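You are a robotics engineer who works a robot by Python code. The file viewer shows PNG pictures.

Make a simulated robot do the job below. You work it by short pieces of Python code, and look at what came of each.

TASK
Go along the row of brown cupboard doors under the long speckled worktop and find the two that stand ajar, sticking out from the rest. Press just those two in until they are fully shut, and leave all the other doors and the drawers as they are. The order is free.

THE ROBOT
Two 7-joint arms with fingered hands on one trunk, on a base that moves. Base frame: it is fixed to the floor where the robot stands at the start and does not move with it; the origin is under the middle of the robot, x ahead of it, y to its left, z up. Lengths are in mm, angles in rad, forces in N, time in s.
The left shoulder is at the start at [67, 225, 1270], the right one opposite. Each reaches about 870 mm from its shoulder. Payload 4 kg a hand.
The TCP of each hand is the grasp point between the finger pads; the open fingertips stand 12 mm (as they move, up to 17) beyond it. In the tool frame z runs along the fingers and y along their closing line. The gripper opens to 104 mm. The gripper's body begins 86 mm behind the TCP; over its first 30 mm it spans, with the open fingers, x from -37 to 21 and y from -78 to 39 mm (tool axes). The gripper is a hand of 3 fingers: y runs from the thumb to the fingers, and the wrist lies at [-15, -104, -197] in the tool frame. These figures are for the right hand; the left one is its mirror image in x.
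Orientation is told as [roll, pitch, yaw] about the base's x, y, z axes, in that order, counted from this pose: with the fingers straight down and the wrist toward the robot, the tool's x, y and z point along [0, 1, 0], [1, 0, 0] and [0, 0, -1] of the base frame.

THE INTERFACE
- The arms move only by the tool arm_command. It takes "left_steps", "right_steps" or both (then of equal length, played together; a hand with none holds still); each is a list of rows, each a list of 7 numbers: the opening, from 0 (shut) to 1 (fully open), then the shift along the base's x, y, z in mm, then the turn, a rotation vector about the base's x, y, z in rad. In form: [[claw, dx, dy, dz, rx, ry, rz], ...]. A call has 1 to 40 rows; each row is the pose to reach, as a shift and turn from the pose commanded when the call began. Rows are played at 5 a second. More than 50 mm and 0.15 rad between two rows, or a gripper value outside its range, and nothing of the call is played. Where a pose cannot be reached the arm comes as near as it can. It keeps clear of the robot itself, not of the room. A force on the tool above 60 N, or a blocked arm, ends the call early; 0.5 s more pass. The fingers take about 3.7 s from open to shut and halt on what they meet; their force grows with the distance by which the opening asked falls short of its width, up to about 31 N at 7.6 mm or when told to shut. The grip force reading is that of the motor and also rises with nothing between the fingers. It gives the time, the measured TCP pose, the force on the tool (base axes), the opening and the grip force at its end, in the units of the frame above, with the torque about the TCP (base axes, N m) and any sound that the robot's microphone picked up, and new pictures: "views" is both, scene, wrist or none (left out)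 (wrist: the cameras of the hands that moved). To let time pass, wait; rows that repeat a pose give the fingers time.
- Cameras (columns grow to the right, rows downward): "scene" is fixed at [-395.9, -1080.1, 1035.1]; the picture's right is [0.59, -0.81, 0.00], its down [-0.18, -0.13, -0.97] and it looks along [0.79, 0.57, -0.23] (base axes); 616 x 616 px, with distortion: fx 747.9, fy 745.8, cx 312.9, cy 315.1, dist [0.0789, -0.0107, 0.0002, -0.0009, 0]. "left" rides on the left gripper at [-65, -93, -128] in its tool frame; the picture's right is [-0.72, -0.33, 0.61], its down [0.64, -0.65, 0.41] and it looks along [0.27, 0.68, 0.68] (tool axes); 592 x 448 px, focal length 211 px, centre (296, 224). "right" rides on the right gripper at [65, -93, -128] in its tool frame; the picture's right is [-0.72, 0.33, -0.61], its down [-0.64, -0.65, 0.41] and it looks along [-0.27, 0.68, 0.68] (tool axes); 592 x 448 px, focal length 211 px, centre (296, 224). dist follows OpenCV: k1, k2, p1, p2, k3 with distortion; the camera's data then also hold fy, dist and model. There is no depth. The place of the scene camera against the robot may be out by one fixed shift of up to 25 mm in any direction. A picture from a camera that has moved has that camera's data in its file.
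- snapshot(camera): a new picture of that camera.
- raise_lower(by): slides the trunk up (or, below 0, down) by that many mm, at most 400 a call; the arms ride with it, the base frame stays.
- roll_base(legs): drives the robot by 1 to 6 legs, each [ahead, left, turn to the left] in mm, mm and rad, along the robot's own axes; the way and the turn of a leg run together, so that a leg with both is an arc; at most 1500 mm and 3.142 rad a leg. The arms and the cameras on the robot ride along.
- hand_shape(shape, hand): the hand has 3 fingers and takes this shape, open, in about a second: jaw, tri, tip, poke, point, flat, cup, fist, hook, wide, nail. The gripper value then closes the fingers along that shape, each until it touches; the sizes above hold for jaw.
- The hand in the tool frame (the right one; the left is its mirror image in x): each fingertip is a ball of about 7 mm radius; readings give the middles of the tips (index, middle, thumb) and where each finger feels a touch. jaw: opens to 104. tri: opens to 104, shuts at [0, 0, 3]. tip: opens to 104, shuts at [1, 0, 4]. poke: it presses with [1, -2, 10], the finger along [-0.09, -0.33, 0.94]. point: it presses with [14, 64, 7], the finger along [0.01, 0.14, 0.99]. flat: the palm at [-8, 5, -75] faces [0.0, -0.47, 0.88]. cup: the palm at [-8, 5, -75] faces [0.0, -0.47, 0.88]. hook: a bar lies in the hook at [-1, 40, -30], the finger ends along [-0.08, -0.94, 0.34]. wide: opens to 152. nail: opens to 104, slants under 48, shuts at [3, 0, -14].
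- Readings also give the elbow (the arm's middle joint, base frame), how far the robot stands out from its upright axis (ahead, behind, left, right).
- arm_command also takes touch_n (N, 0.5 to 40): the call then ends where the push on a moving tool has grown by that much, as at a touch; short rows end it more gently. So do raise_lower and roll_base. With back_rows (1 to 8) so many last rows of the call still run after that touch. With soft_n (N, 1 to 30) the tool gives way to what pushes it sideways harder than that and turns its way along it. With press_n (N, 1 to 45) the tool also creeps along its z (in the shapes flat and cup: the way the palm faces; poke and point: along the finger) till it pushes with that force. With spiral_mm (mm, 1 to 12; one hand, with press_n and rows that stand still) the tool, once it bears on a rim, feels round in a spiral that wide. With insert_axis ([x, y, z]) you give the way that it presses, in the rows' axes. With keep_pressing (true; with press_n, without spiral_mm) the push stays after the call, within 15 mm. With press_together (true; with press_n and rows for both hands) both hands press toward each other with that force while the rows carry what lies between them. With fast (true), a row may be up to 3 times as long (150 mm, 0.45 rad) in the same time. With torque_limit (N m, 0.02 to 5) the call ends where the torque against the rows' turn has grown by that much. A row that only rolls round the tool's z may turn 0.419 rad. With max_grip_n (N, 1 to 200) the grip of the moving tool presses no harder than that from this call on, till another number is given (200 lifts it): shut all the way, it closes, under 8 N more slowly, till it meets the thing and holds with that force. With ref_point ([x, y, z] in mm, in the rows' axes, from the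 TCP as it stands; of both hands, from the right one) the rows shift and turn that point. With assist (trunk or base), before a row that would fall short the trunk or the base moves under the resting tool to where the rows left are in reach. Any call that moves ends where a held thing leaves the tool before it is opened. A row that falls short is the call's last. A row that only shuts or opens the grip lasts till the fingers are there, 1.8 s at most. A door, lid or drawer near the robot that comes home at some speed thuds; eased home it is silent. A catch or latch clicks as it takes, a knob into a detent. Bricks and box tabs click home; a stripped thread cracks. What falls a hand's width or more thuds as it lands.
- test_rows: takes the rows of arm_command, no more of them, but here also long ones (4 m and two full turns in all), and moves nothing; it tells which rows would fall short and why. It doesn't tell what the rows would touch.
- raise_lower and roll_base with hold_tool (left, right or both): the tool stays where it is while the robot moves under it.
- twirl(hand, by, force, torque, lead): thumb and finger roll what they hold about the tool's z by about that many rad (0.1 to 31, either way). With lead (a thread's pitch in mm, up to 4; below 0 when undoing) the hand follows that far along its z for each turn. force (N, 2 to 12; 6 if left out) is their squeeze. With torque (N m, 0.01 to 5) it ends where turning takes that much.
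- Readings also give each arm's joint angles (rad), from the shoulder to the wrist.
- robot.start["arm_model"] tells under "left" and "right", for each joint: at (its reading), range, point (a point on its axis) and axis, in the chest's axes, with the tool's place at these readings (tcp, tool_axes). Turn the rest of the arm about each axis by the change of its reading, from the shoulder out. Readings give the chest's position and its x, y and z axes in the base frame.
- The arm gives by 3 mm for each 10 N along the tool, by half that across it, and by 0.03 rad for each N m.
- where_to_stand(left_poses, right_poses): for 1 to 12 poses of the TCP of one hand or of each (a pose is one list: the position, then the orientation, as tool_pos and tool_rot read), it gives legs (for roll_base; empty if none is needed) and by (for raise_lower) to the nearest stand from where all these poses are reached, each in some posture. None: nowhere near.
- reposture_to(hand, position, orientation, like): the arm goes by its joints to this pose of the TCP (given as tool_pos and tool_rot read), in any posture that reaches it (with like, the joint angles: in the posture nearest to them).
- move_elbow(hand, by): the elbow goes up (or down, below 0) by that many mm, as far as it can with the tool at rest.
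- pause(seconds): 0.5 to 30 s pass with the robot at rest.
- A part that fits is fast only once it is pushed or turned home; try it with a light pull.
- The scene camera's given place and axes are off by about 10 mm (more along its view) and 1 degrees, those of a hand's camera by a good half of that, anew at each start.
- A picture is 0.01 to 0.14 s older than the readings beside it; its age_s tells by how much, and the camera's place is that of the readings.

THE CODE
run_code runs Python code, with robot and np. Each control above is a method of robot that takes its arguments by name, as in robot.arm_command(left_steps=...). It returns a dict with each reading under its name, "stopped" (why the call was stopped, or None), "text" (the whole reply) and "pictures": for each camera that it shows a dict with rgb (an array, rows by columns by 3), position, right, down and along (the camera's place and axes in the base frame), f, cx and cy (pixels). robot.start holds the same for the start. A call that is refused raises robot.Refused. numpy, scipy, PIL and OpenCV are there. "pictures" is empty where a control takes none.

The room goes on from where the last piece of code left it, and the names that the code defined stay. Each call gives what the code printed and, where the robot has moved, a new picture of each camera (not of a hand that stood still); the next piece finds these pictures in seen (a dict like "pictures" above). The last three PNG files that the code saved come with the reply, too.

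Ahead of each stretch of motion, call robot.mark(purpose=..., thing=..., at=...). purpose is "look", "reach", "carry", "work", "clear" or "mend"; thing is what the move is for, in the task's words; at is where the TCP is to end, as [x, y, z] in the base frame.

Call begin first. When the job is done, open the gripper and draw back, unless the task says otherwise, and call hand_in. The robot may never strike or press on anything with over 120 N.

Request:
begin()

```text
The code runs in /workdir/runs/start0.
time: 0.0
left_tool_pos: [373.5, -3.2, 854.3]
left_tool_rot: [0.002, 0.003, 0.001]
left_wrist_force: [-0.2, -0.3, 0.7]
left_wrist_torque: [0.01, -0.01, -0.01]
left_finger_gap: 103.3
left_grasp_force: 0.0
left_shape: jaw
left_fingertips: [[-6.2, 58.1, 3.2], [10.9, 59.0, 4.2], [-0.2, -58.1, 2.2]]
left_joint angles: [-0.145, 0.047, -0.805, 2.122, -0.487, -1.485, 0.66]
left_elbow: [48.7, 218.3, 950.0]
right_tool_pos: [361.9, -349.4, 935.6]
right_tool_rot: [0.002, 0.002, 0.003]
right_wrist_force: [0.1, -0.5, -0.8]
right_wrist_torque: [0.02, 0.01, 0.03]
right_finger_gap: 103.4
right_grasp_force: 0.0
right_shape: jaw
right_fingertips: [[6.4, 57.3, 2.1], [-11.3, 59.2, 4.2], [0.0, -59.6, 2.1]]
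right_joint angles: [-0.529, 0.993, 0.147, 2.431, 0.646, -1.103, 0.541]
right_elbow: [-38.5, -489.3, 1120.3]
trunk travel left (down, up): [-685.0, 255.0]
robot x, y, heading: [-0.9, 3.5, -0.003]
stands out: [450.0, 343.0, 300.0, 571.0]
chest position: [1.9, -2.4, 1270.5]
chest axes: [[1.0, 0.0, -0.0008], [0.0, 1.0, 0.0016], [0.0008, -0.0016, 1.0]]
at 0 s; pictures: scene, right, left
```

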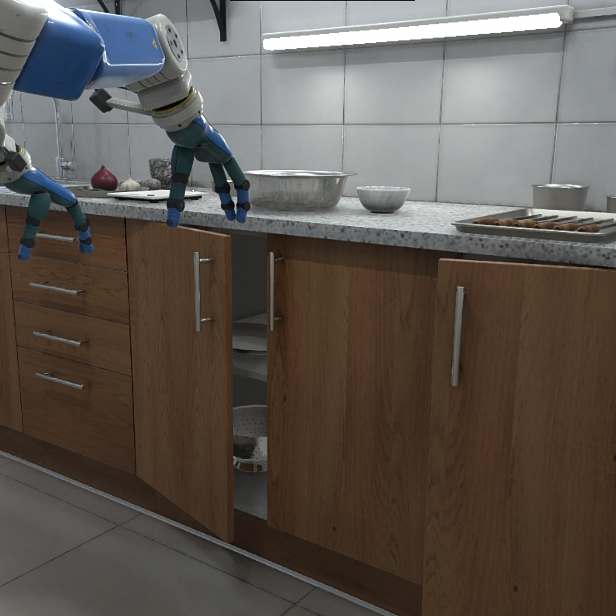

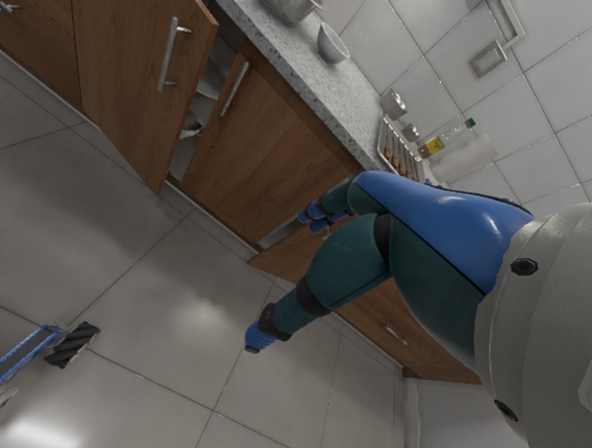

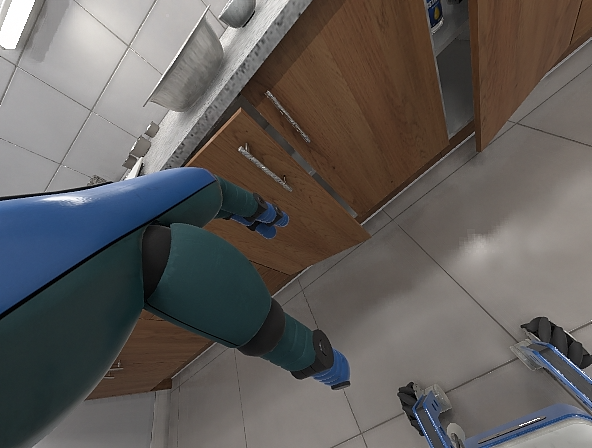

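```python
from PIL import Image
import cv2, json
S=robot.start
print(S.keys())
P=S['pictures']
for k,v in P.items():
    print(k,{a:(np.round(b,4).tolist() if not isinstance(b,str) else b) for a,b in v.items() if a!='rgb'})
    Image.fromarray(v['rgb']).resize((v['rgb'].shape[1]*2,v['rgb'].shape[0]*2),Image.LANCZOS).save(f'{k}0.png')
print(S['arm_model'])
```

```text
dict_keys(['stopped', 'text', 'time', 'left_tool_pos', 'left_tool_rot', 'left_wrist_force', 'left_wrist_torque', 'left_finger_gap', 'left_grasp_force', 'left_shape', 'left_fingertips', 'left_joint angles', 'left_elbow', 'right_tool_pos', 'right_tool_rot', 'right_wrist_force', 'right_wrist_torque', 'right_finger_gap', 'right_grasp_force', 'right_shape', 'right_fingertips', 'right_joint angles', 'right_elbow', 'trunk travel left (down, up)', 'robot x, y, heading', 'stands out', 'chest position', 'chest axes', 'pictures', 'arm_model'])
scene {'position': [-395.9, -1080.1, 1035.1], 'right': [0.589, -0.8081, 0.0], 'down': [-0.1832, -0.1335, -0.974], 'along': [0.7871, 0.5737, -0.2266], 'f': 747.9, 'cx': 312.9, 'cy': 315.1, 'fy': 745.8, 'dist': [0.0789, -0.0107, 0.0002, -0.0009, 0.0], 'model': 'radial', 'age_s': 0.083}
right {'position': [270.2, -285.0, 1064.6], 'right': [0.3283, -0.7187, 0.613], 'down': [-0.6518, -0.6421, -0.4036], 'along': [0.6836, -0.267, -0.6792], 'f': 210.9, 'cx': 296.0, 'cy': 224.0, 'age_s': 0.05}
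left {'position': [281.9, -68.0, 982.1], 'right': [-0.3271, -0.7182, -0.6141], 'down': [-0.6524, 0.6417, -0.4031], 'along': [0.6836, 0.2688, -0.6786], 'f': 210.9, 'cx': 296.0, 'cy': 224.0, 'age_s': 0.04}
{'left': {'at': [-0.14504, 0.0473, -0.80529, 2.12215, -0.4866, -1.4858, 0.66043], 'range': [[-1.15192, 2.96706], [-0.40143, 2.56563], [-2.56563, 2.56563], [0.03491, 2.51327], [-2.86234, 2.86234], [-2.00713, 2.00713], [-3.00197, 3.00197]], 'point': [[68.9, 157.1, 0.7], [65.9, 227.0, 0.8], [52.6, 231.1, -94.2], [42.8, 219.9, -319.7], [120.0, 147.7, -305.3], [267.8, 14.9, -216.6], [300.9, 14.8, -260.5]], 'axis': [[0.0002, -0.9558, -0.294], [0.9896, 0.0425, -0.1373], [0.1391, -0.0427, 0.9894], [-0.6884, -0.7223, 0.0657], [-0.6793, 0.6103, -0.4076], [-0.4895, -0.7906, -0.3679], [-0.6024, 0.0016, 0.7982]], 'slides': [False, False, False, False, False, False, False], 'tcp': [372.4, -0.6, -413.7], 'tool_axes': [[-0.0001, 1.0, -0.0021], [1.0, 0.0001, 0.0008], [0.0008, -0.0021, -1.0]]}, 'right': {'at': [-0.52883, 0.99292, 0.14748, 2.43089, 0.64595, -1.10218, 0.54053], 'range': [[-1.15192, 2.96706], [-0.40143, 2.56563], [-2.56563, 2.56563], [0.03491, 2.51327], [-2.86234, 2.86234], [-2.00713, 2.00713], [-3.00197, 3.00197]], 'point': [[68.9, -152.9, 1.2], [58.5, -222.1, 4.0], [21.3, -299.6, -38.7], [-38.5, -487.4, -149.3], [64.7, -461.3, -156.2], [256.6, -361.1, -134.6], [289.8, -361.2, -178.5]], 'axis': [[-0.0002, -0.9549, 0.2971], [-0.8638, 0.1499, 0.481], [-0.3878, -0.8073, -0.4448], [0.1913, -0.5426, 0.8179], [0.8821, 0.4605, 0.0992], [0.4118, -0.8562, 0.3121], [0.6023, -0.0012, -0.7982]], 'slides': [False, False, False, False, False, False, False], 'tcp': [361.2, -346.4, -331.8], 'tool_axes': [[-0.0013, 1.0, -0.0025], [1.0, 0.0013, 0.0006], [0.0007, -0.0025, -1.0]]}}
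at 0 s; pictures: scene0.png, right0.png, left0.png
```

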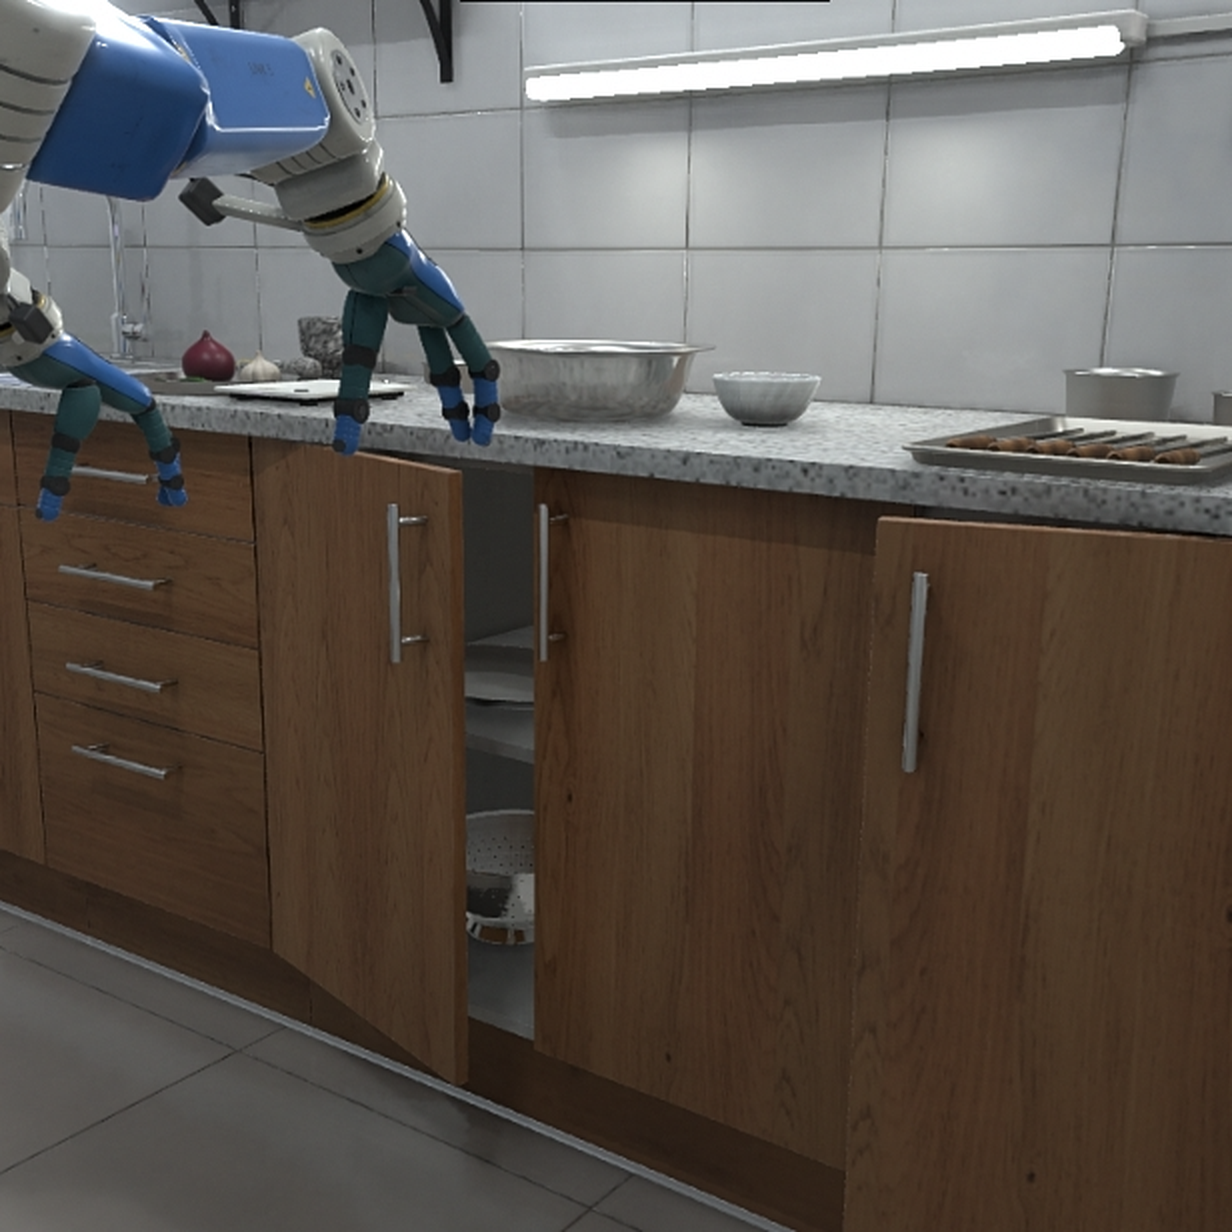

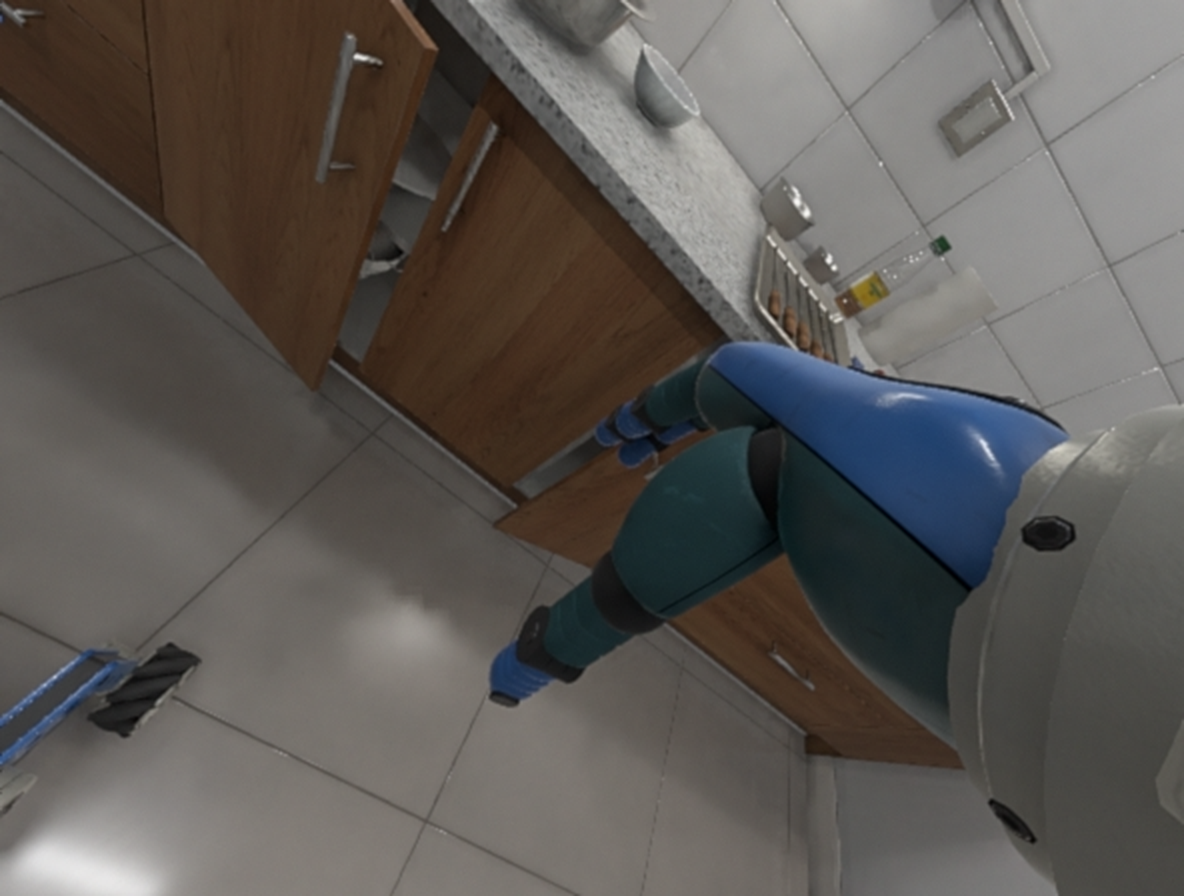

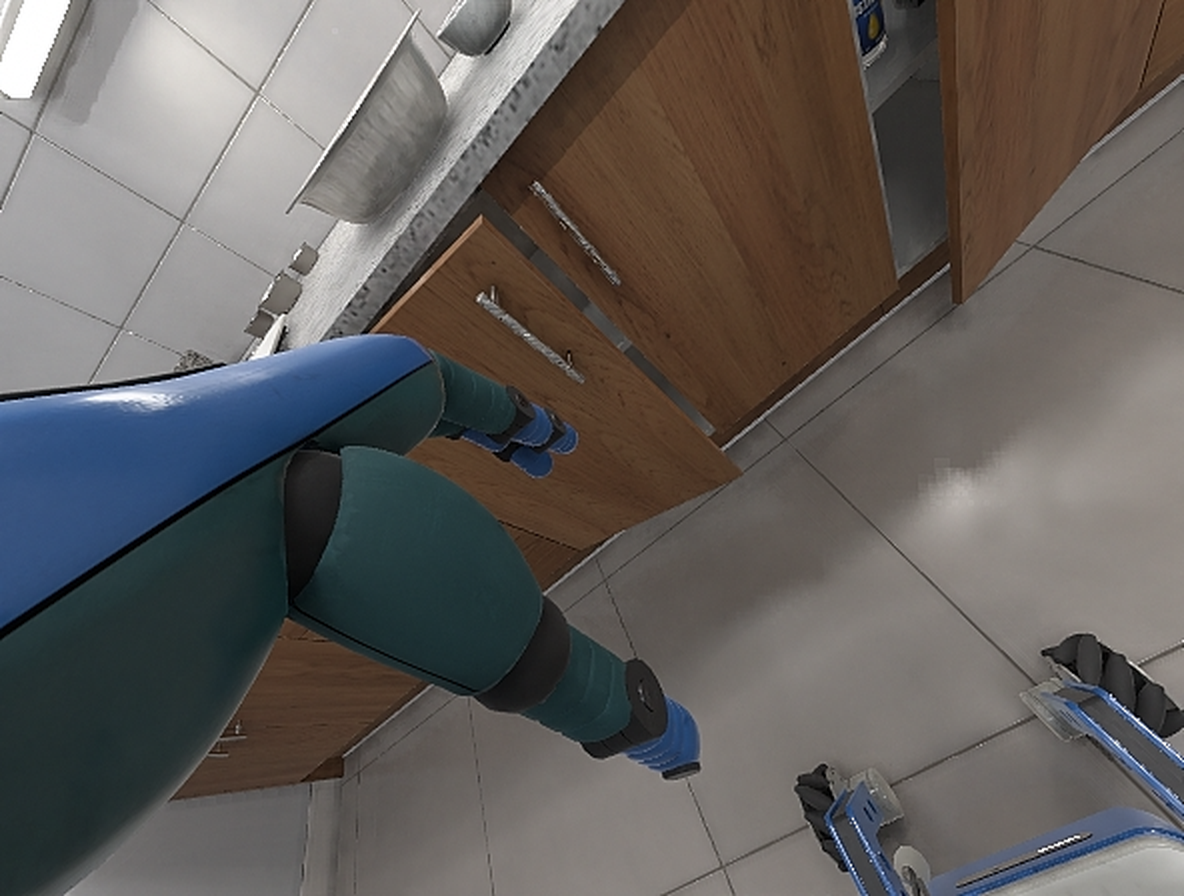

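```python
def ray(c,uv):
    fx=c['f']; fy=c.get('fy',fx)
    K=np.array([[fx,0,c['cx']],[0,fy,c['cy']],[0,0,1.]])
    d=np.array(c.get('dist',[0,0,0,0,0]),float)
    p=cv2.undistortPoints(np.array([[uv]],float),K,d)[0,0]
    v=np.array(c['right'])*p[0]+np.array(c['down'])*p[1]+np.array(c['along'])
    return np.array(c['position'],float),v/np.linalg.norm(v)
def proj(c,X):
    X=np.atleast_2d(np.array(X,float))-np.array(c['position'])
    R=np.array([c['right'],c['down'],c['along']],float)
    fx=c['f']; fy=c.get('fy',fx)
    K=np.array([[fx,0,c['cx']],[0,fy,c['cy']],[0,0,1.]])
    d=np.array(c.get('dist',[0,0,0,0,0]),float)
    return cv2.projectPoints((X@R.T),np.zeros(3),np.zeros(3),K,d)[0][:,0]
def tri(obs):
    A=np.zeros((3,3));b=np.zeros(3);rs=[]
    for c,uv in obs:
        o,v=ray(c,uv);M=np.eye(3)-np.outer(v,v);A+=M;b+=M@o;rs.append((o,M))
    X=np.linalg.solve(A,b)
    return X.round(1),[round(float(np.linalg.norm(M@(X-o))),1) for o,M in rs]
def onp(c,uv,ax,val):
    o,v=ray(c,uv);return (o+v*(val-o[ax])/v[ax]).round(1)
h=lambda u,v:(u/2-0.25,v/2-0.25)
sc,rc,lc=P['scene'],P['right'],P['left']
pts={
'A top front':[(sc,h(449,473)),(rc,h(424,49)),(lc,h(484,222))],
'A bot front':[(sc,h(456,1084)),(rc,h(313,391)),(lc,h(742,474))],
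'A handle top':[(sc,h(392,505)),(rc,h(350,35)),(lc,h(479,297))],
'A handle bot':[(sc,h(395,661)),(rc,h(320,181)),(lc,h(583,380))],
'M handle top':[(sc,h(543,505)),(rc,h(495,125)),(lc,h(533,185))],
'M handle bot':[(sc,h(543,660)),(rc,h(445,230)),(lc,h(619,283))],
'M bot left':[(sc,h(535,1049)),(rc,h(360,372)),(lc,h(721,446))],
'M bot right':[(rc,h(509,487)),(lc,h(897,290))],
'B bot':[(rc,h(494,525)),(lc,h(961,304))],
'A hinge bot':[(sc,h(272,950)),(rc,h(165,219)),(lc,h(587,549))],
}
for k,o in pts.items(): print(k,*tri(o))
```

```text
A top front [746.2 -24.9 847.6] [5.0, 5.6, 8.3]
A bot front [755.7 -16.9 147.7] [14.0, 8.7, 5.3]
A handle top [722.9  31.9 812.4] [7.1, 6.7, 7.9]
A handle bot [723.   32.2 643.2] [9.1, 6.6, 5.7]
M handle top [825.2 -84.8 811.2] [5.8, 4.8, 8.4]
M handle bot [826.7 -85.2 642.7] [9.1, 4.9, 6.8]
M bot left [867.2 -31.4 138. ] [5.6, 17.2, 12.4]
M bot right [ 869.  -482.3  163.5] [2.4, 2.4]
B bot [ 746.  -496.7  185. ] [3.7, 3.7]
A hinge bot [849.2 396.9 161.1] [15.3, 11.2, 4.4]
at 0 s; pictures: none, as the robot has not moved
```

```python
from PIL import ImageDraw
def rect(c,name,x0=860,y=(2000,-2200),z=(1000,0),s=0.35):
    ys=np.arange(y[0],y[1],-1/s); zs=np.arange(z[0],z[1],-1/s)
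    Y,Z=np.meshgrid(ys,zs); X=np.stack([np.full_like(Y,x0),Y,Z],-1).reshape(-1,3)
    uv=proj(c,X); fr=((X-np.array(c['position']))@np.array(c['along']))/np.linalg.norm(X-np.array(c['position']),axis=1)>(0.3 if 'dist' not in c else 0.75)
    uv[~fr]=-10
    m=uv.reshape(Y.shape+(2,)).astype(np.float32)
    im=cv2.remap(c['rgb'],m[...,0],m[...,1],cv2.INTER_CUBIC)
    im=(255*(im/255.)**0.7).astype(np.uint8)
    I=Image.fromarray(im);d=ImageDraw.Draw(I)
    for yy in range(int(y[1]/200)*200,y[0],200):
        u=(y[0]-yy)*s; d.line([u,0,u,8],fill='yellow'); d.text((u,8),str(yy),fill='yellow')
    return np.array(I)
Image.fromarray(np.vstack([rect(c,'') for c in (sc,rc,lc)])).save('rect.png')
def crop(c,box,name,k=5,g=0.7):
    im=(255*(c['rgb']/255.)**g).astype(np.uint8)
    Image.fromarray(im).crop(box).resize(((box[2]-box[0])*k,(box[3]-box[1])*k),Image.BICUBIC).save(name)
crop(lc,(400,0,592,170),'l1.png',6)
crop(rc,(230,190,490,400),'r1.png',5)
```

```text
at 0 s; pictures: rect.png, l1.png, r1.png
```

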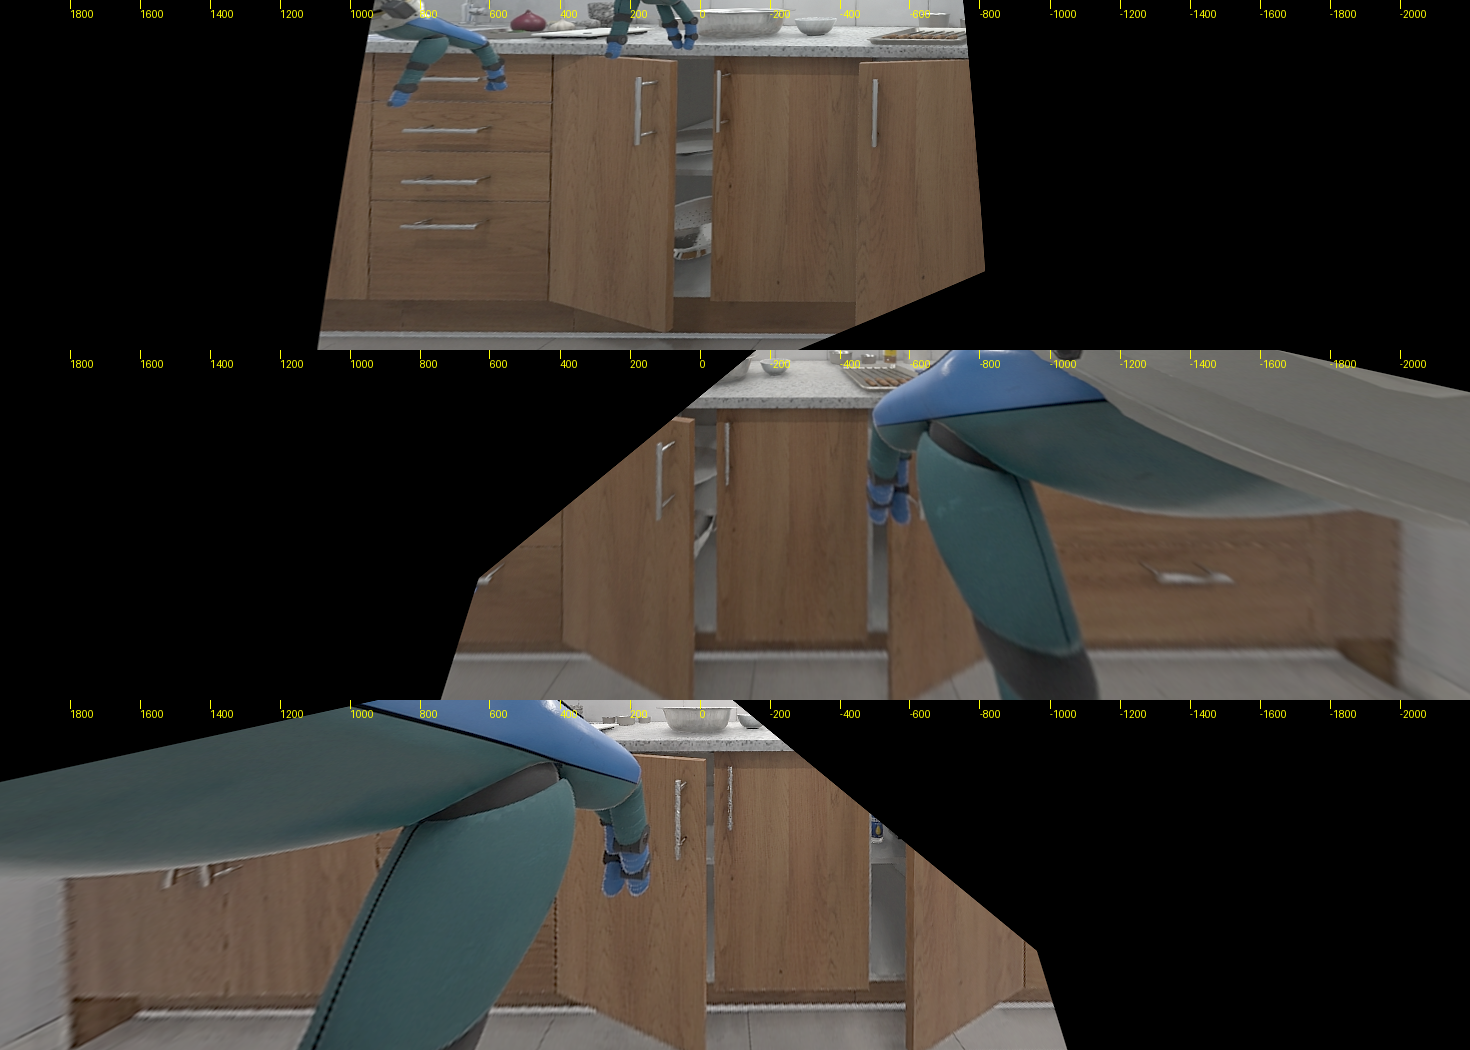

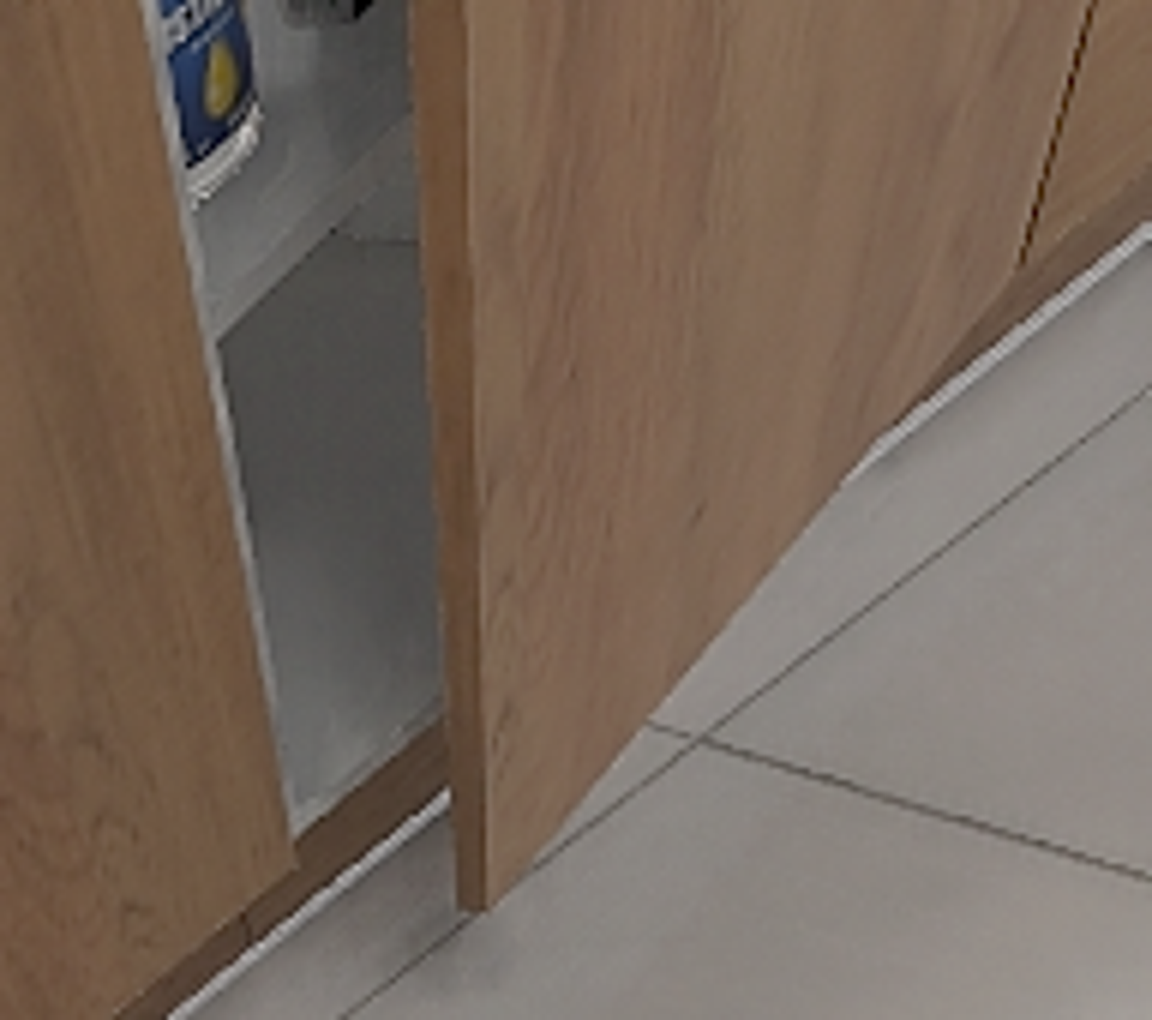

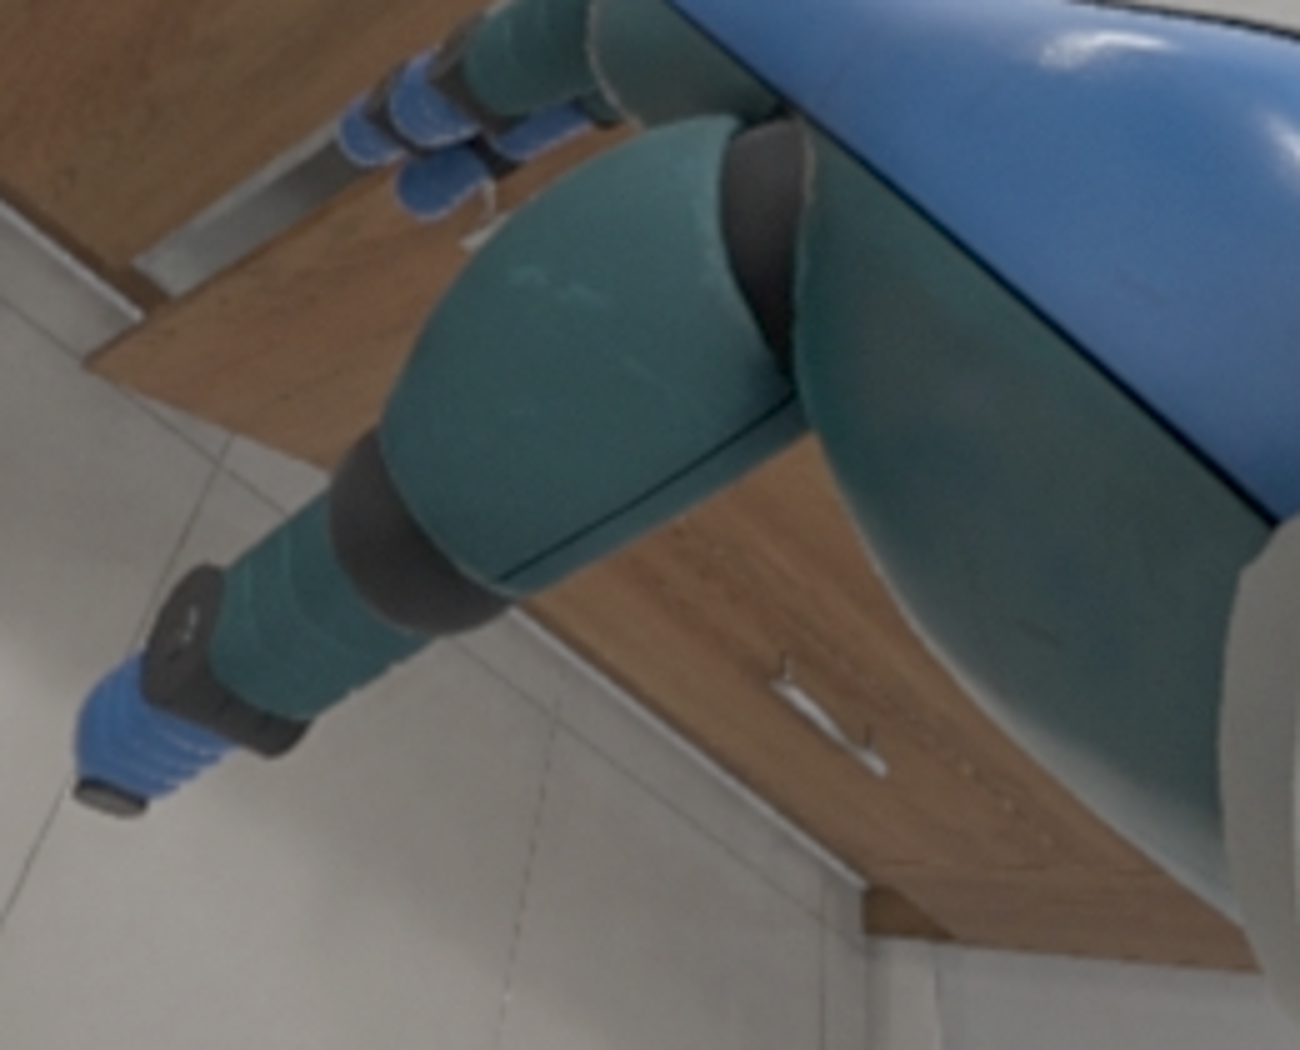

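```python
print('B handle bot',tri([(sc,h(909,771)),(rc,(230+468/5-.5,190+243/5-.5))]))
print('B top corner',onp(sc,h(879,519),0,750), 'B handle top',onp(sc,h(921,574),0,723))
print('B hinge',onp(lc,(400+1022/6-.5,268/6-.5),0,860))
# worktop front edge
for x in (820,835,850):
    print(x,'top',onp(sc,h(700,453),0,x),onp(rc,h(600,145),0,x),onp(lc,h(520,85),0,x),'bot',onp(sc,h(700,484),0,x),onp(rc,h(600,190),0,x),onp(lc,h(560,80),0,x))
for p in (-0.7,-0.85,-1.0):
    for z in (760,790):
        r=robot.where_to_stand(left_poses=[[740,110,z,0,p,0],[885,110,z,0,p,0]],right_poses=[[740,-630,z,0,p,0],[885,-630,z,0,p,0]])
        print(p,z,r['text'] if isinstance(r,dict) else r)
```

```text
B handle bot (array([ 734.7, -558.3,  631.6]), [4.8, 4.8])
B top corner [ 750.  -510.4  839.3] B handle top [ 723.  -563.6  801.8]
B hinge [ 860.  -926.7  179.2]
820 top [ 820.  -282.3  874.5] [ 820.  -198.5  885.2] [ 820.  -134.4  888.8] bot [ 820.  -282.7  844.3] [ 820.  -227.6  852.1] [ 820.  -167.5  864.6]
835 top [ 835.  -272.4  872.5] [ 835.  -196.2  880.4] [ 835.  -136.3  886.2] bot [ 835.  -272.8  842. ] [ 835.  -226.   846.3] [ 835.  -170.3  861.4]
850 top [ 850.  -262.6  870.5] [ 850.  -193.8  875.5] [ 850.  -138.1  883.6] bot [ 850.  -263.   839.6] [ 850.  -224.4  840.5] [ 850.  -173.1  858.1]
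-0.7 760 legs: [[225.0, -225.0, 0.0]]
by: -200.0
-0.7 790 legs: [[300.0, -150.0, 0.0]]
by: -100.0
-0.85 760 legs: [[225.0, -225.0, 0.0]]
by: -200.0
-0.85 790 legs: [[225.0, -225.0, 0.0]]
by: -200.0
-1.0 760 legs: [[225.0, -150.0, 0.0]]
by: -300.0
-1.0 790 legs: [[225.0, -225.0, 0.0]]
by: -200.0
at 0 s; pictures: scene
```

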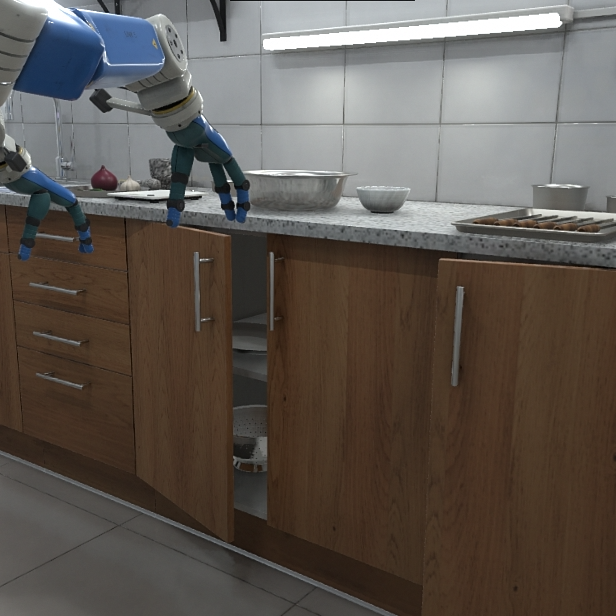

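```python
def show(r,keys=('stopped','time','left_tool_pos','left_tool_rot','left_wrist_force','left_fingertips','left_elbow','right_tool_pos','right_tool_rot','right_wrist_force','right_fingertips','right_elbow','robot x, y, heading')):
    for k in keys: print(k,r.get(k))
robot.mark(purpose='reach',thing='the two cupboard doors that stand ajar',at=[587,-599,735])
r=robot.roll_base(legs=[[225,-250,0]]); show(r)
if r['stopped'] is None:
    r=robot.raise_lower(by=-200); print(r['stopped'])
    r=robot.hand_shape(shape='fist',hand='right')
    r=robot.hand_shape(shape='fist',hand='left')
    print(r['text'])
```

```text
stopped None
time 3.5
left_tool_pos [597.2, -254.1, 853.7]
left_tool_rot [0.003, 0.003, 0.001]
left_wrist_force [0.4, -0.1, -0.3]
left_fingertips [[-6.2, 58.1, 3.2], [10.9, 59.0, 4.2], [-0.2, -58.1, 2.2]]
left_elbow [279.5, -19.4, 950.5]
right_tool_pos [585.9, -599.4, 934.0]
right_tool_rot [0.004, 0.002, 0.001]
right_wrist_force [0.0, 0.0, 0.4]
right_fingertips [[6.4, 57.3, 2.1], [-11.3, 59.2, 4.2], [0.0, -59.6, 2.1]]
right_elbow [181.6, -738.0, 1120.4]
robot x, y, heading [223.7, -247.5, -0.001]
None
time: 9.7
left_tool_pos: [598.1, -252.0, 653.5]
left_tool_rot: [0.002, 0.003, 0.001]
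left_wrist_force: [-0.9, 0.1, -0.1]
left_wrist_torque: [0.0, -0.01, -0.03]
left_finger_gap: 0.2
left_grasp_force: 0.0
left_shape: fist
left_fingertips: [[-6.4, -6.9, -54.1], [9.9, -7.5, -54.7], [-20.7, 21.7, -19.2]]
left_joint angles: [-0.11, 0.08, -0.826, 2.124, -0.464, -1.51, 0.703]
left_elbow: [275.4, -20.8, 747.4]
right_tool_pos: [587.0, -598.9, 735.8]
right_tool_rot: [0.004, 0.002, 0.003]
right_wrist_force: [0.0, 0.2, -0.3]
right_wrist_torque: [-0.01, -0.02, -0.01]
right_finger_gap: 0.0
right_grasp_force: 0.0
right_shape: fist
right_fingertips: [[6.3, -4.5, -58.9], [-10.3, -7.2, -58.2], [20.2, 18.2, -19.7]]
right_joint angles: [-0.529, 0.993, 0.15, 2.429, 0.649, -1.101, 0.539]
right_elbow: [187.3, -738.1, 919.0]
trunk travel left (down, up): [-485.0, 455.0]
robot x, y, heading: [223.7, -247.3, -0.001]
stands out: [417.0, 342.0, 304.0, 571.0]
chest position: [225.3, -251.7, 1069.1]
chest axes: [[1.0, -0.0001, -0.0008], [0.0001, 1.0, 0.0016], [0.0008, -0.0016, 1.0]]
at 10 s; pictures: scene, right, left
```

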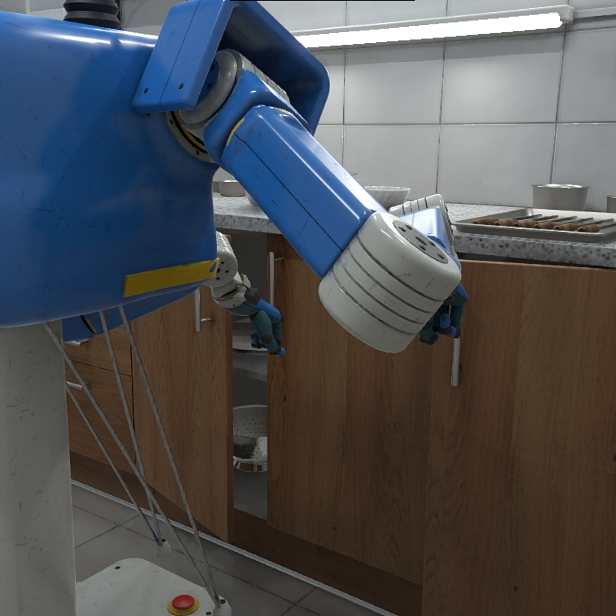

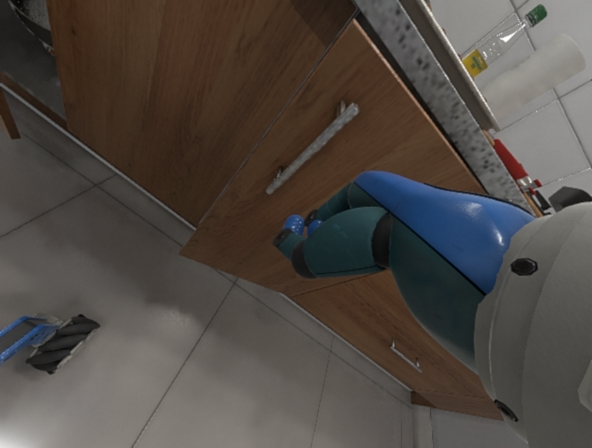

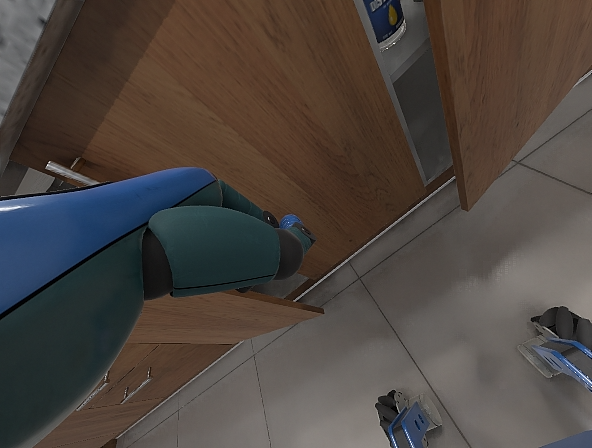

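```python
P1=dict(seen); r1,l1=P1['right'],P1['left']
print('B handle top',tri([(sc,h(921,574)),(r1,(356,107))]))
print('B handle bot',tri([(sc,h(909,771)),(r1,(268,192)),(rc,(323,238))]))
print('B top',tri([(sc,h(879,519)),(r1,(354,19))]))
print('B bot',tri([(rc,h(494,525)),(lc,h(961,304)),(r1,(180,254)),(l1,(468,210))]))
print('B hinge bot',tri([(lc,(570,44)),(r1,(290,297))]))
print('M bot right',tri([(rc,h(509,487)),(lc,h(897,290)),(l1,(427,192))]))
print('M bot left',tri([(rc,h(360,372)),(lc,h(721,446)),(r1,(68,130))]))
print('A bot',tri([(rc,h(313,391)),(lc,h(742,474)),(l1,(325,314)),(r1,(12,139))]))
print('M handle top',tri([(rc,h(495,125)),(lc,h(533,185)),(l1,(48,165))]))
from scipy.interpolate import CubicSpline
def bez(ctrl,n):
    from math import comb
    ctrl=np.array(ctrl,float);m=len(ctrl)-1
    t=np.arange(1,n+1)/n; t=0.5*t+0.5*(3*t**2-2*t**3)
    return sum(comb(m,i)*((1-t)**(m-i)*t**i)[:,None]*ctrl[i] for i in range(m+1)),t
L0=np.array(r['left_tool_pos']);R0=np.array(r['right_tool_pos'])
pit=-0.85;n=16
pl,t=bez([L0,[590,-60,700],[600,125,745],[735,120,745]],n)
pr,_=bez([R0,[640,-640,745],[735,-640,745]],n)
Lrows=[[0,*(p-L0),0,pit*s,0] for p,s in zip(pl,t)]
Rrows=[[0,*(p-R0),0,pit*s,0] for p,s in zip(pr,t)]
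print(pl.round())
ext=lambda rows:rows+[[0,rows[-1][1]+d,*rows[-1][2:]] for d in (35,70,105,140)]
print(robot.test_rows(left_steps=np.array(ext(Lrows)).tolist(),right_steps=np.array(ext(Rrows)).tolist())['text'])
crop(P1['scene'],(200,220,320,380),'s1.png',6)
```

```text
B handle top (array([ 736.4, -557.9,  802.2]), [3.1, 3.1])
B handle bot (array([ 737.2, -557.9,  631.8]), [5.9, 2.8, 3.7])
B top (array([ 761.7, -504.1,  839.9]), [2.7, 2.7])
B bot (array([ 757.8, -506.8,  163.7]), [6.3, 3.6, 5.5, 5.9])
B hinge bot (array([ 848.7, -906. ,  199.1]), [2.6, 2.6])
M bot right (array([ 866.1, -482.8,  165.3]), [4.0, 1.7, 3.8])
M bot left (array([888.4, -27.2, 114.7]), [12.5, 14.5, 9.4])
A bot (array([757.2, -20.6, 153.9]), [3.9, 0.3, 10.9, 7.3])
M handle top (array([812.5, -87.8, 820. ]), [7.9, 6.3, 2.5])
[[ 597. -231.  659.]
 [ 597. -204.  665.]
 [ 596. -172.  673.]
 [ 596. -137.  681.]
 [ 598. -100.  690.]
 [ 601.  -63.  699.]
 [ 606.  -26.  708.]
 [ 613.    8.  717.]
 [ 623.   39.  724.]
 [ 635.   65.  731.]
 [ 650.   86.  736.]
 [ 667.  101.  740.]
 [ 685.  111.  742.]
 [ 704.  117.  744.]
 [ 721.  120.  745.]
 [ 735.  120.  745.]]
every row is in reach
left fingertips at the last pose, as now bent (base frame): [[829.0, 114.0, 777.0], [828.0, 130.0, 778.0], [873.0, 99.0, 776.0]]
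right fingertips at the last pose, as now bent (base frame): [[827.0, -633.0, 780.0], [826.0, -649.0, 779.0], [871.0, -619.0, 772.0]]
at 10 s; pictures: scene, s1.png
```

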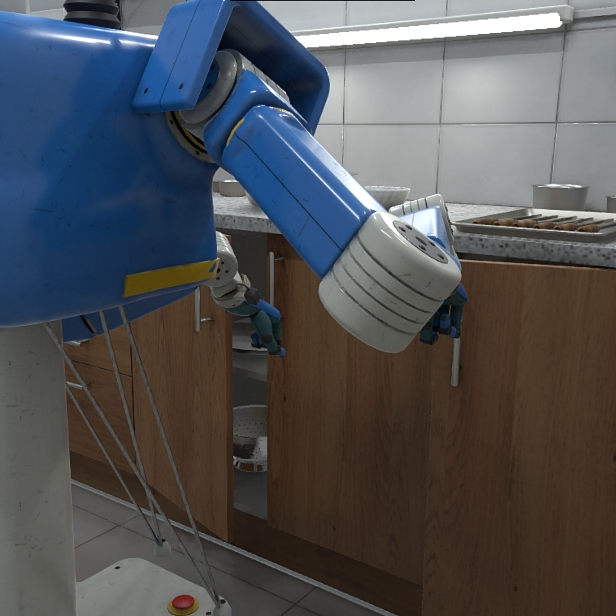

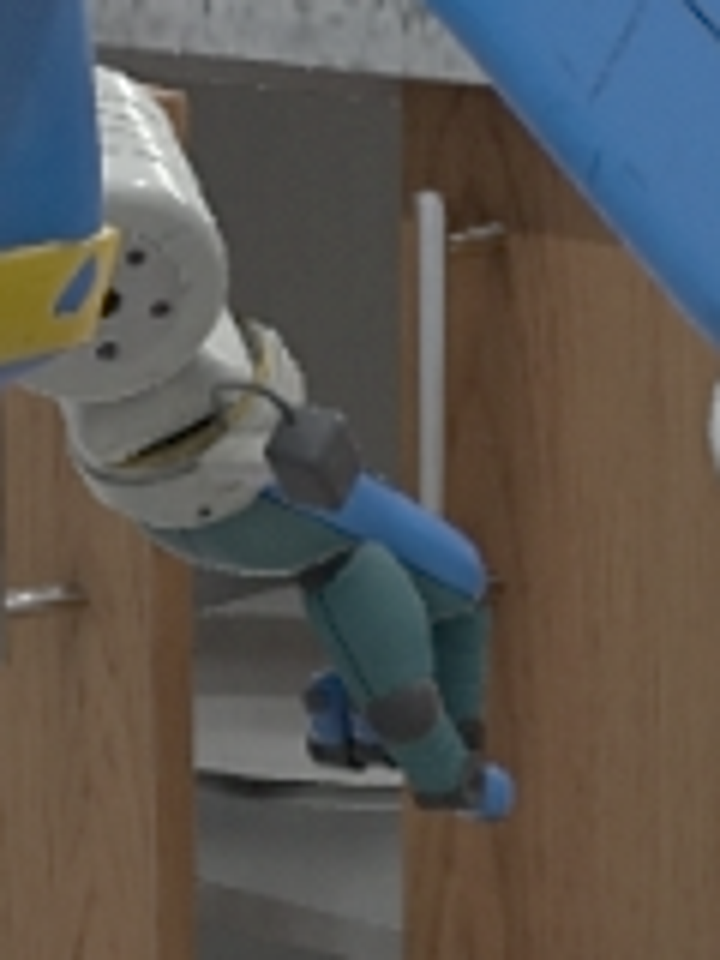

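```python
pl,t=bez([L0,[590,-60,680],[600,125,700],[742,120,700]],n)
pr,_=bez([R0,[640,-640,700],[748,-640,700]],n)
Lrows=[[0,*(p-L0),0,pit*s,0] for p,s in zip(pl,t)]
Rrows=[[0,*(p-R0),0,pit*s,0] for p,s in zip(pr,t)]
tx=robot.test_rows(left_steps=np.array(ext(Lrows)).tolist(),right_steps=np.array(ext(Rrows)).tolist())['text'];print(tx)
if tx.startswith('every row is in reach'):
    robot.mark(purpose='reach',thing='the two cupboard doors that stand ajar',at=[748,-640,700])
    r=robot.arm_command(left_steps=np.array(Lrows).tolist(),right_steps=np.array(Rrows).tolist())
    print(r['text'])
```

```text
every row is in reach
left fingertips at the last pose, as now bent (base frame): [[836.0, 114.0, 732.0], [835.0, 130.0, 733.0], [880.0, 99.0, 731.0]]
right fingertips at the last pose, as now bent (base frame): [[840.0, -633.0, 735.0], [839.0, -649.0, 734.0], [884.0, -619.0, 727.0]]
time: 14.1
left_tool_pos: [742.2, 118.9, 701.1]
left_tool_rot: [0.005, -0.847, -0.004]
left_wrist_force: [0.3, -0.7, 0.1]
left_wrist_torque: [0.05, 0.02, 0.0]
left_finger_gap: 0.2
left_grasp_force: 0.0
left_shape: fist
left_fingertips: [[-6.3, -5.2, -56.8], [10.4, -7.2, -56.2], [-19.7, 18.0, -19.9]]
left_joint angles: [-0.358, 0.51, 0.019, 1.881, -0.522, -0.033, 1.025]
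left_elbow: [204.6, 128.9, 801.4]
right_tool_pos: [747.4, -639.8, 700.3]
right_tool_rot: [0.002, -0.847, 0.003]
right_wrist_force: [0.0, 1.0, -0.1]
right_wrist_torque: [-0.02, -0.03, 0.02]
right_finger_gap: 0.0
right_grasp_force: 0.1
right_shape: fist
right_fingertips: [[6.3, -4.5, -58.9], [-10.3, -7.2, -58.2], [20.2, 18.2, -19.7]]
right_joint angles: [-0.339, 0.552, 0.04, 1.829, 0.258, 0.003, 0.295]
right_elbow: [213.2, -638.5, 805.4]
left joints allow a turn about the tool's z of: [4.363, -1.047]
right joints allow a turn about the tool's z of: [0.698, -4.538]
trunk travel left (down, up): [-485.0, 455.0]
robot x, y, heading: [223.7, -247.3, -0.001]
stands out: [533.0, 342.0, 448.0, 467.0]
chest position: [224.9, -250.3, 1066.9]
chest axes: [[1.0, -0.0001, -0.0009], [0.0001, 1.0, 0.0001], [0.0009, -0.0001, 1.0]]
at 14 s; pictures: scene, right, left
```

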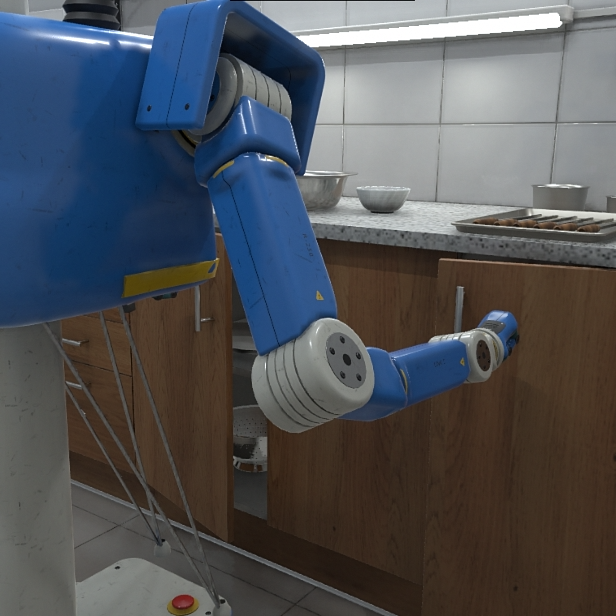

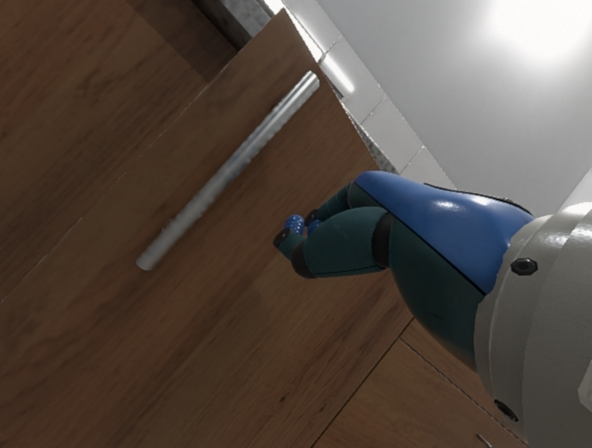

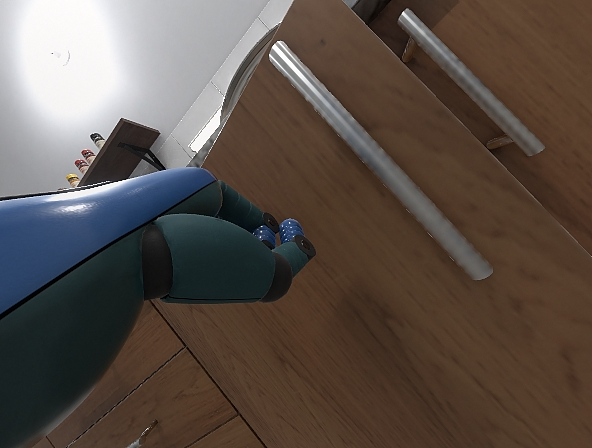

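```python
P2=dict(seen)
print('M handle',tri([(P2['left'],(404,14)),(lc,h(533,185)),(rc,h(495,125))]),tri([(P2['left'],(538,153)),(lc,h(619,283)),(rc,h(445,230))]))
robot.mark(purpose='work',thing='the right cupboard door that stands ajar',at=[858,-640,700])
ds=list(np.arange(5,91,5.))+list(np.arange(92.5,128,2.5))
r=robot.arm_command(right_steps=[[0,float(d),0,0,0,0,0] for d in ds],touch_n=12)
print(r['text'])
```

```text
M handle (array([824.1, -87.6, 813.2]), [3.8, 8.1, 4.4]) (array([831.3, -88.3, 640.5]), [7.4, 7.2, 0.6])
time: 21.4
left_tool_pos: [741.8, 119.1, 701.4]
left_tool_rot: [0.005, -0.847, -0.004]
left_wrist_force: [0.2, -0.1, 0.5]
left_wrist_torque: [0.0, -0.02, -0.02]
left_finger_gap: 0.2
left_grasp_force: 0.1
left_shape: fist
left_fingertips: [[-6.3, -5.2, -56.8], [10.4, -7.2, -56.2], [-19.7, 18.0, -19.9]]
left_joint angles: [-0.358, 0.51, 0.019, 1.881, -0.522, -0.033, 1.025]
left_elbow: [204.6, 128.9, 801.4]
right_tool_pos: [867.8, -639.3, 699.7]
right_tool_rot: [0.001, -0.849, 0.004]
right_wrist_force: [-4.9, -0.3, -0.1]
right_wrist_torque: [-0.01, -0.12, 0.1]
right_finger_gap: 0.0
right_grasp_force: 0.1
right_shape: fist
right_fingertips: [[6.3, -4.5, -58.9], [-10.3, -7.2, -58.2], [18.7, 17.7, -18.8]]
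right_touch: [-, -, [16.1, 24.8, -12.2]]
right_joint angles: [0.024, 0.56, -0.049, 1.499, 0.265, -0.012, 0.298]
right_elbow: [331.5, -640.3, 797.7]
right joints allow a turn about the tool's z of: [0.698, -5.061]
trunk travel left (down, up): [-484.0, 456.0]
robot x, y, heading: [223.7, -247.3, -0.001]
stands out: [653.0, 342.0, 448.0, 469.0]
chest position: [223.9, -250.4, 1068.2]
chest axes: [[1.0, 0.0001, -0.0003], [-0.0001, 1.0, 0.0], [0.0003, 0.0, 1.0]]
heard: click
stopped in row 33 (right hand): the force on the tool changed by as much as was asked; the commanded pose now lies on the row's line, as far along as the tool got
at 21 s; pictures: scene, right
```

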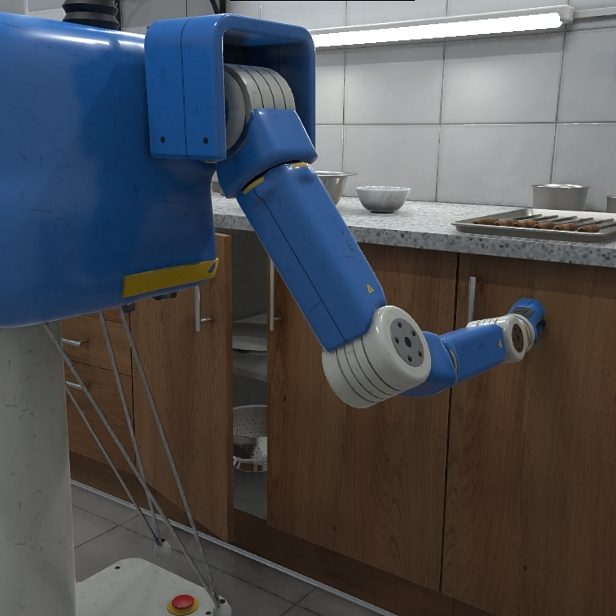

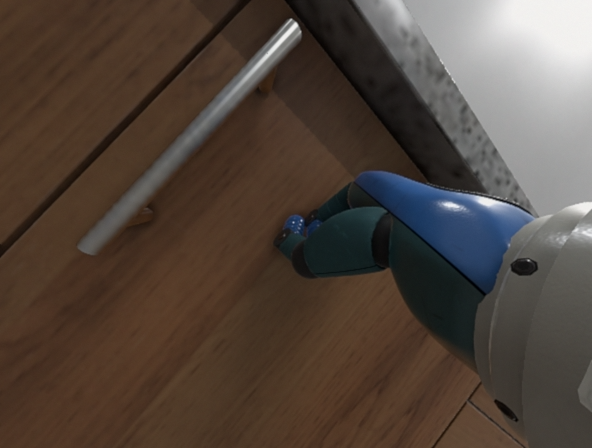

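```python
P3=dict(seen)
crop(P3['scene'],(400,230,560,350),'s2.png',7,0.6)
crop(P3['scene'],(370,520,530,616),'s3.png',7,0.5)
crop(P3['right'],(0,0,400,300),'r3.png',3,0.55)
print(tri([(P3['scene'],(472,277)),(P3['right'],(293,27))]))
```

```text
(array([ 828.6, -536.4,  799.8]), [0.1, 0.1])
at 21 s; pictures: s2.png, s3.png, r3.png
```

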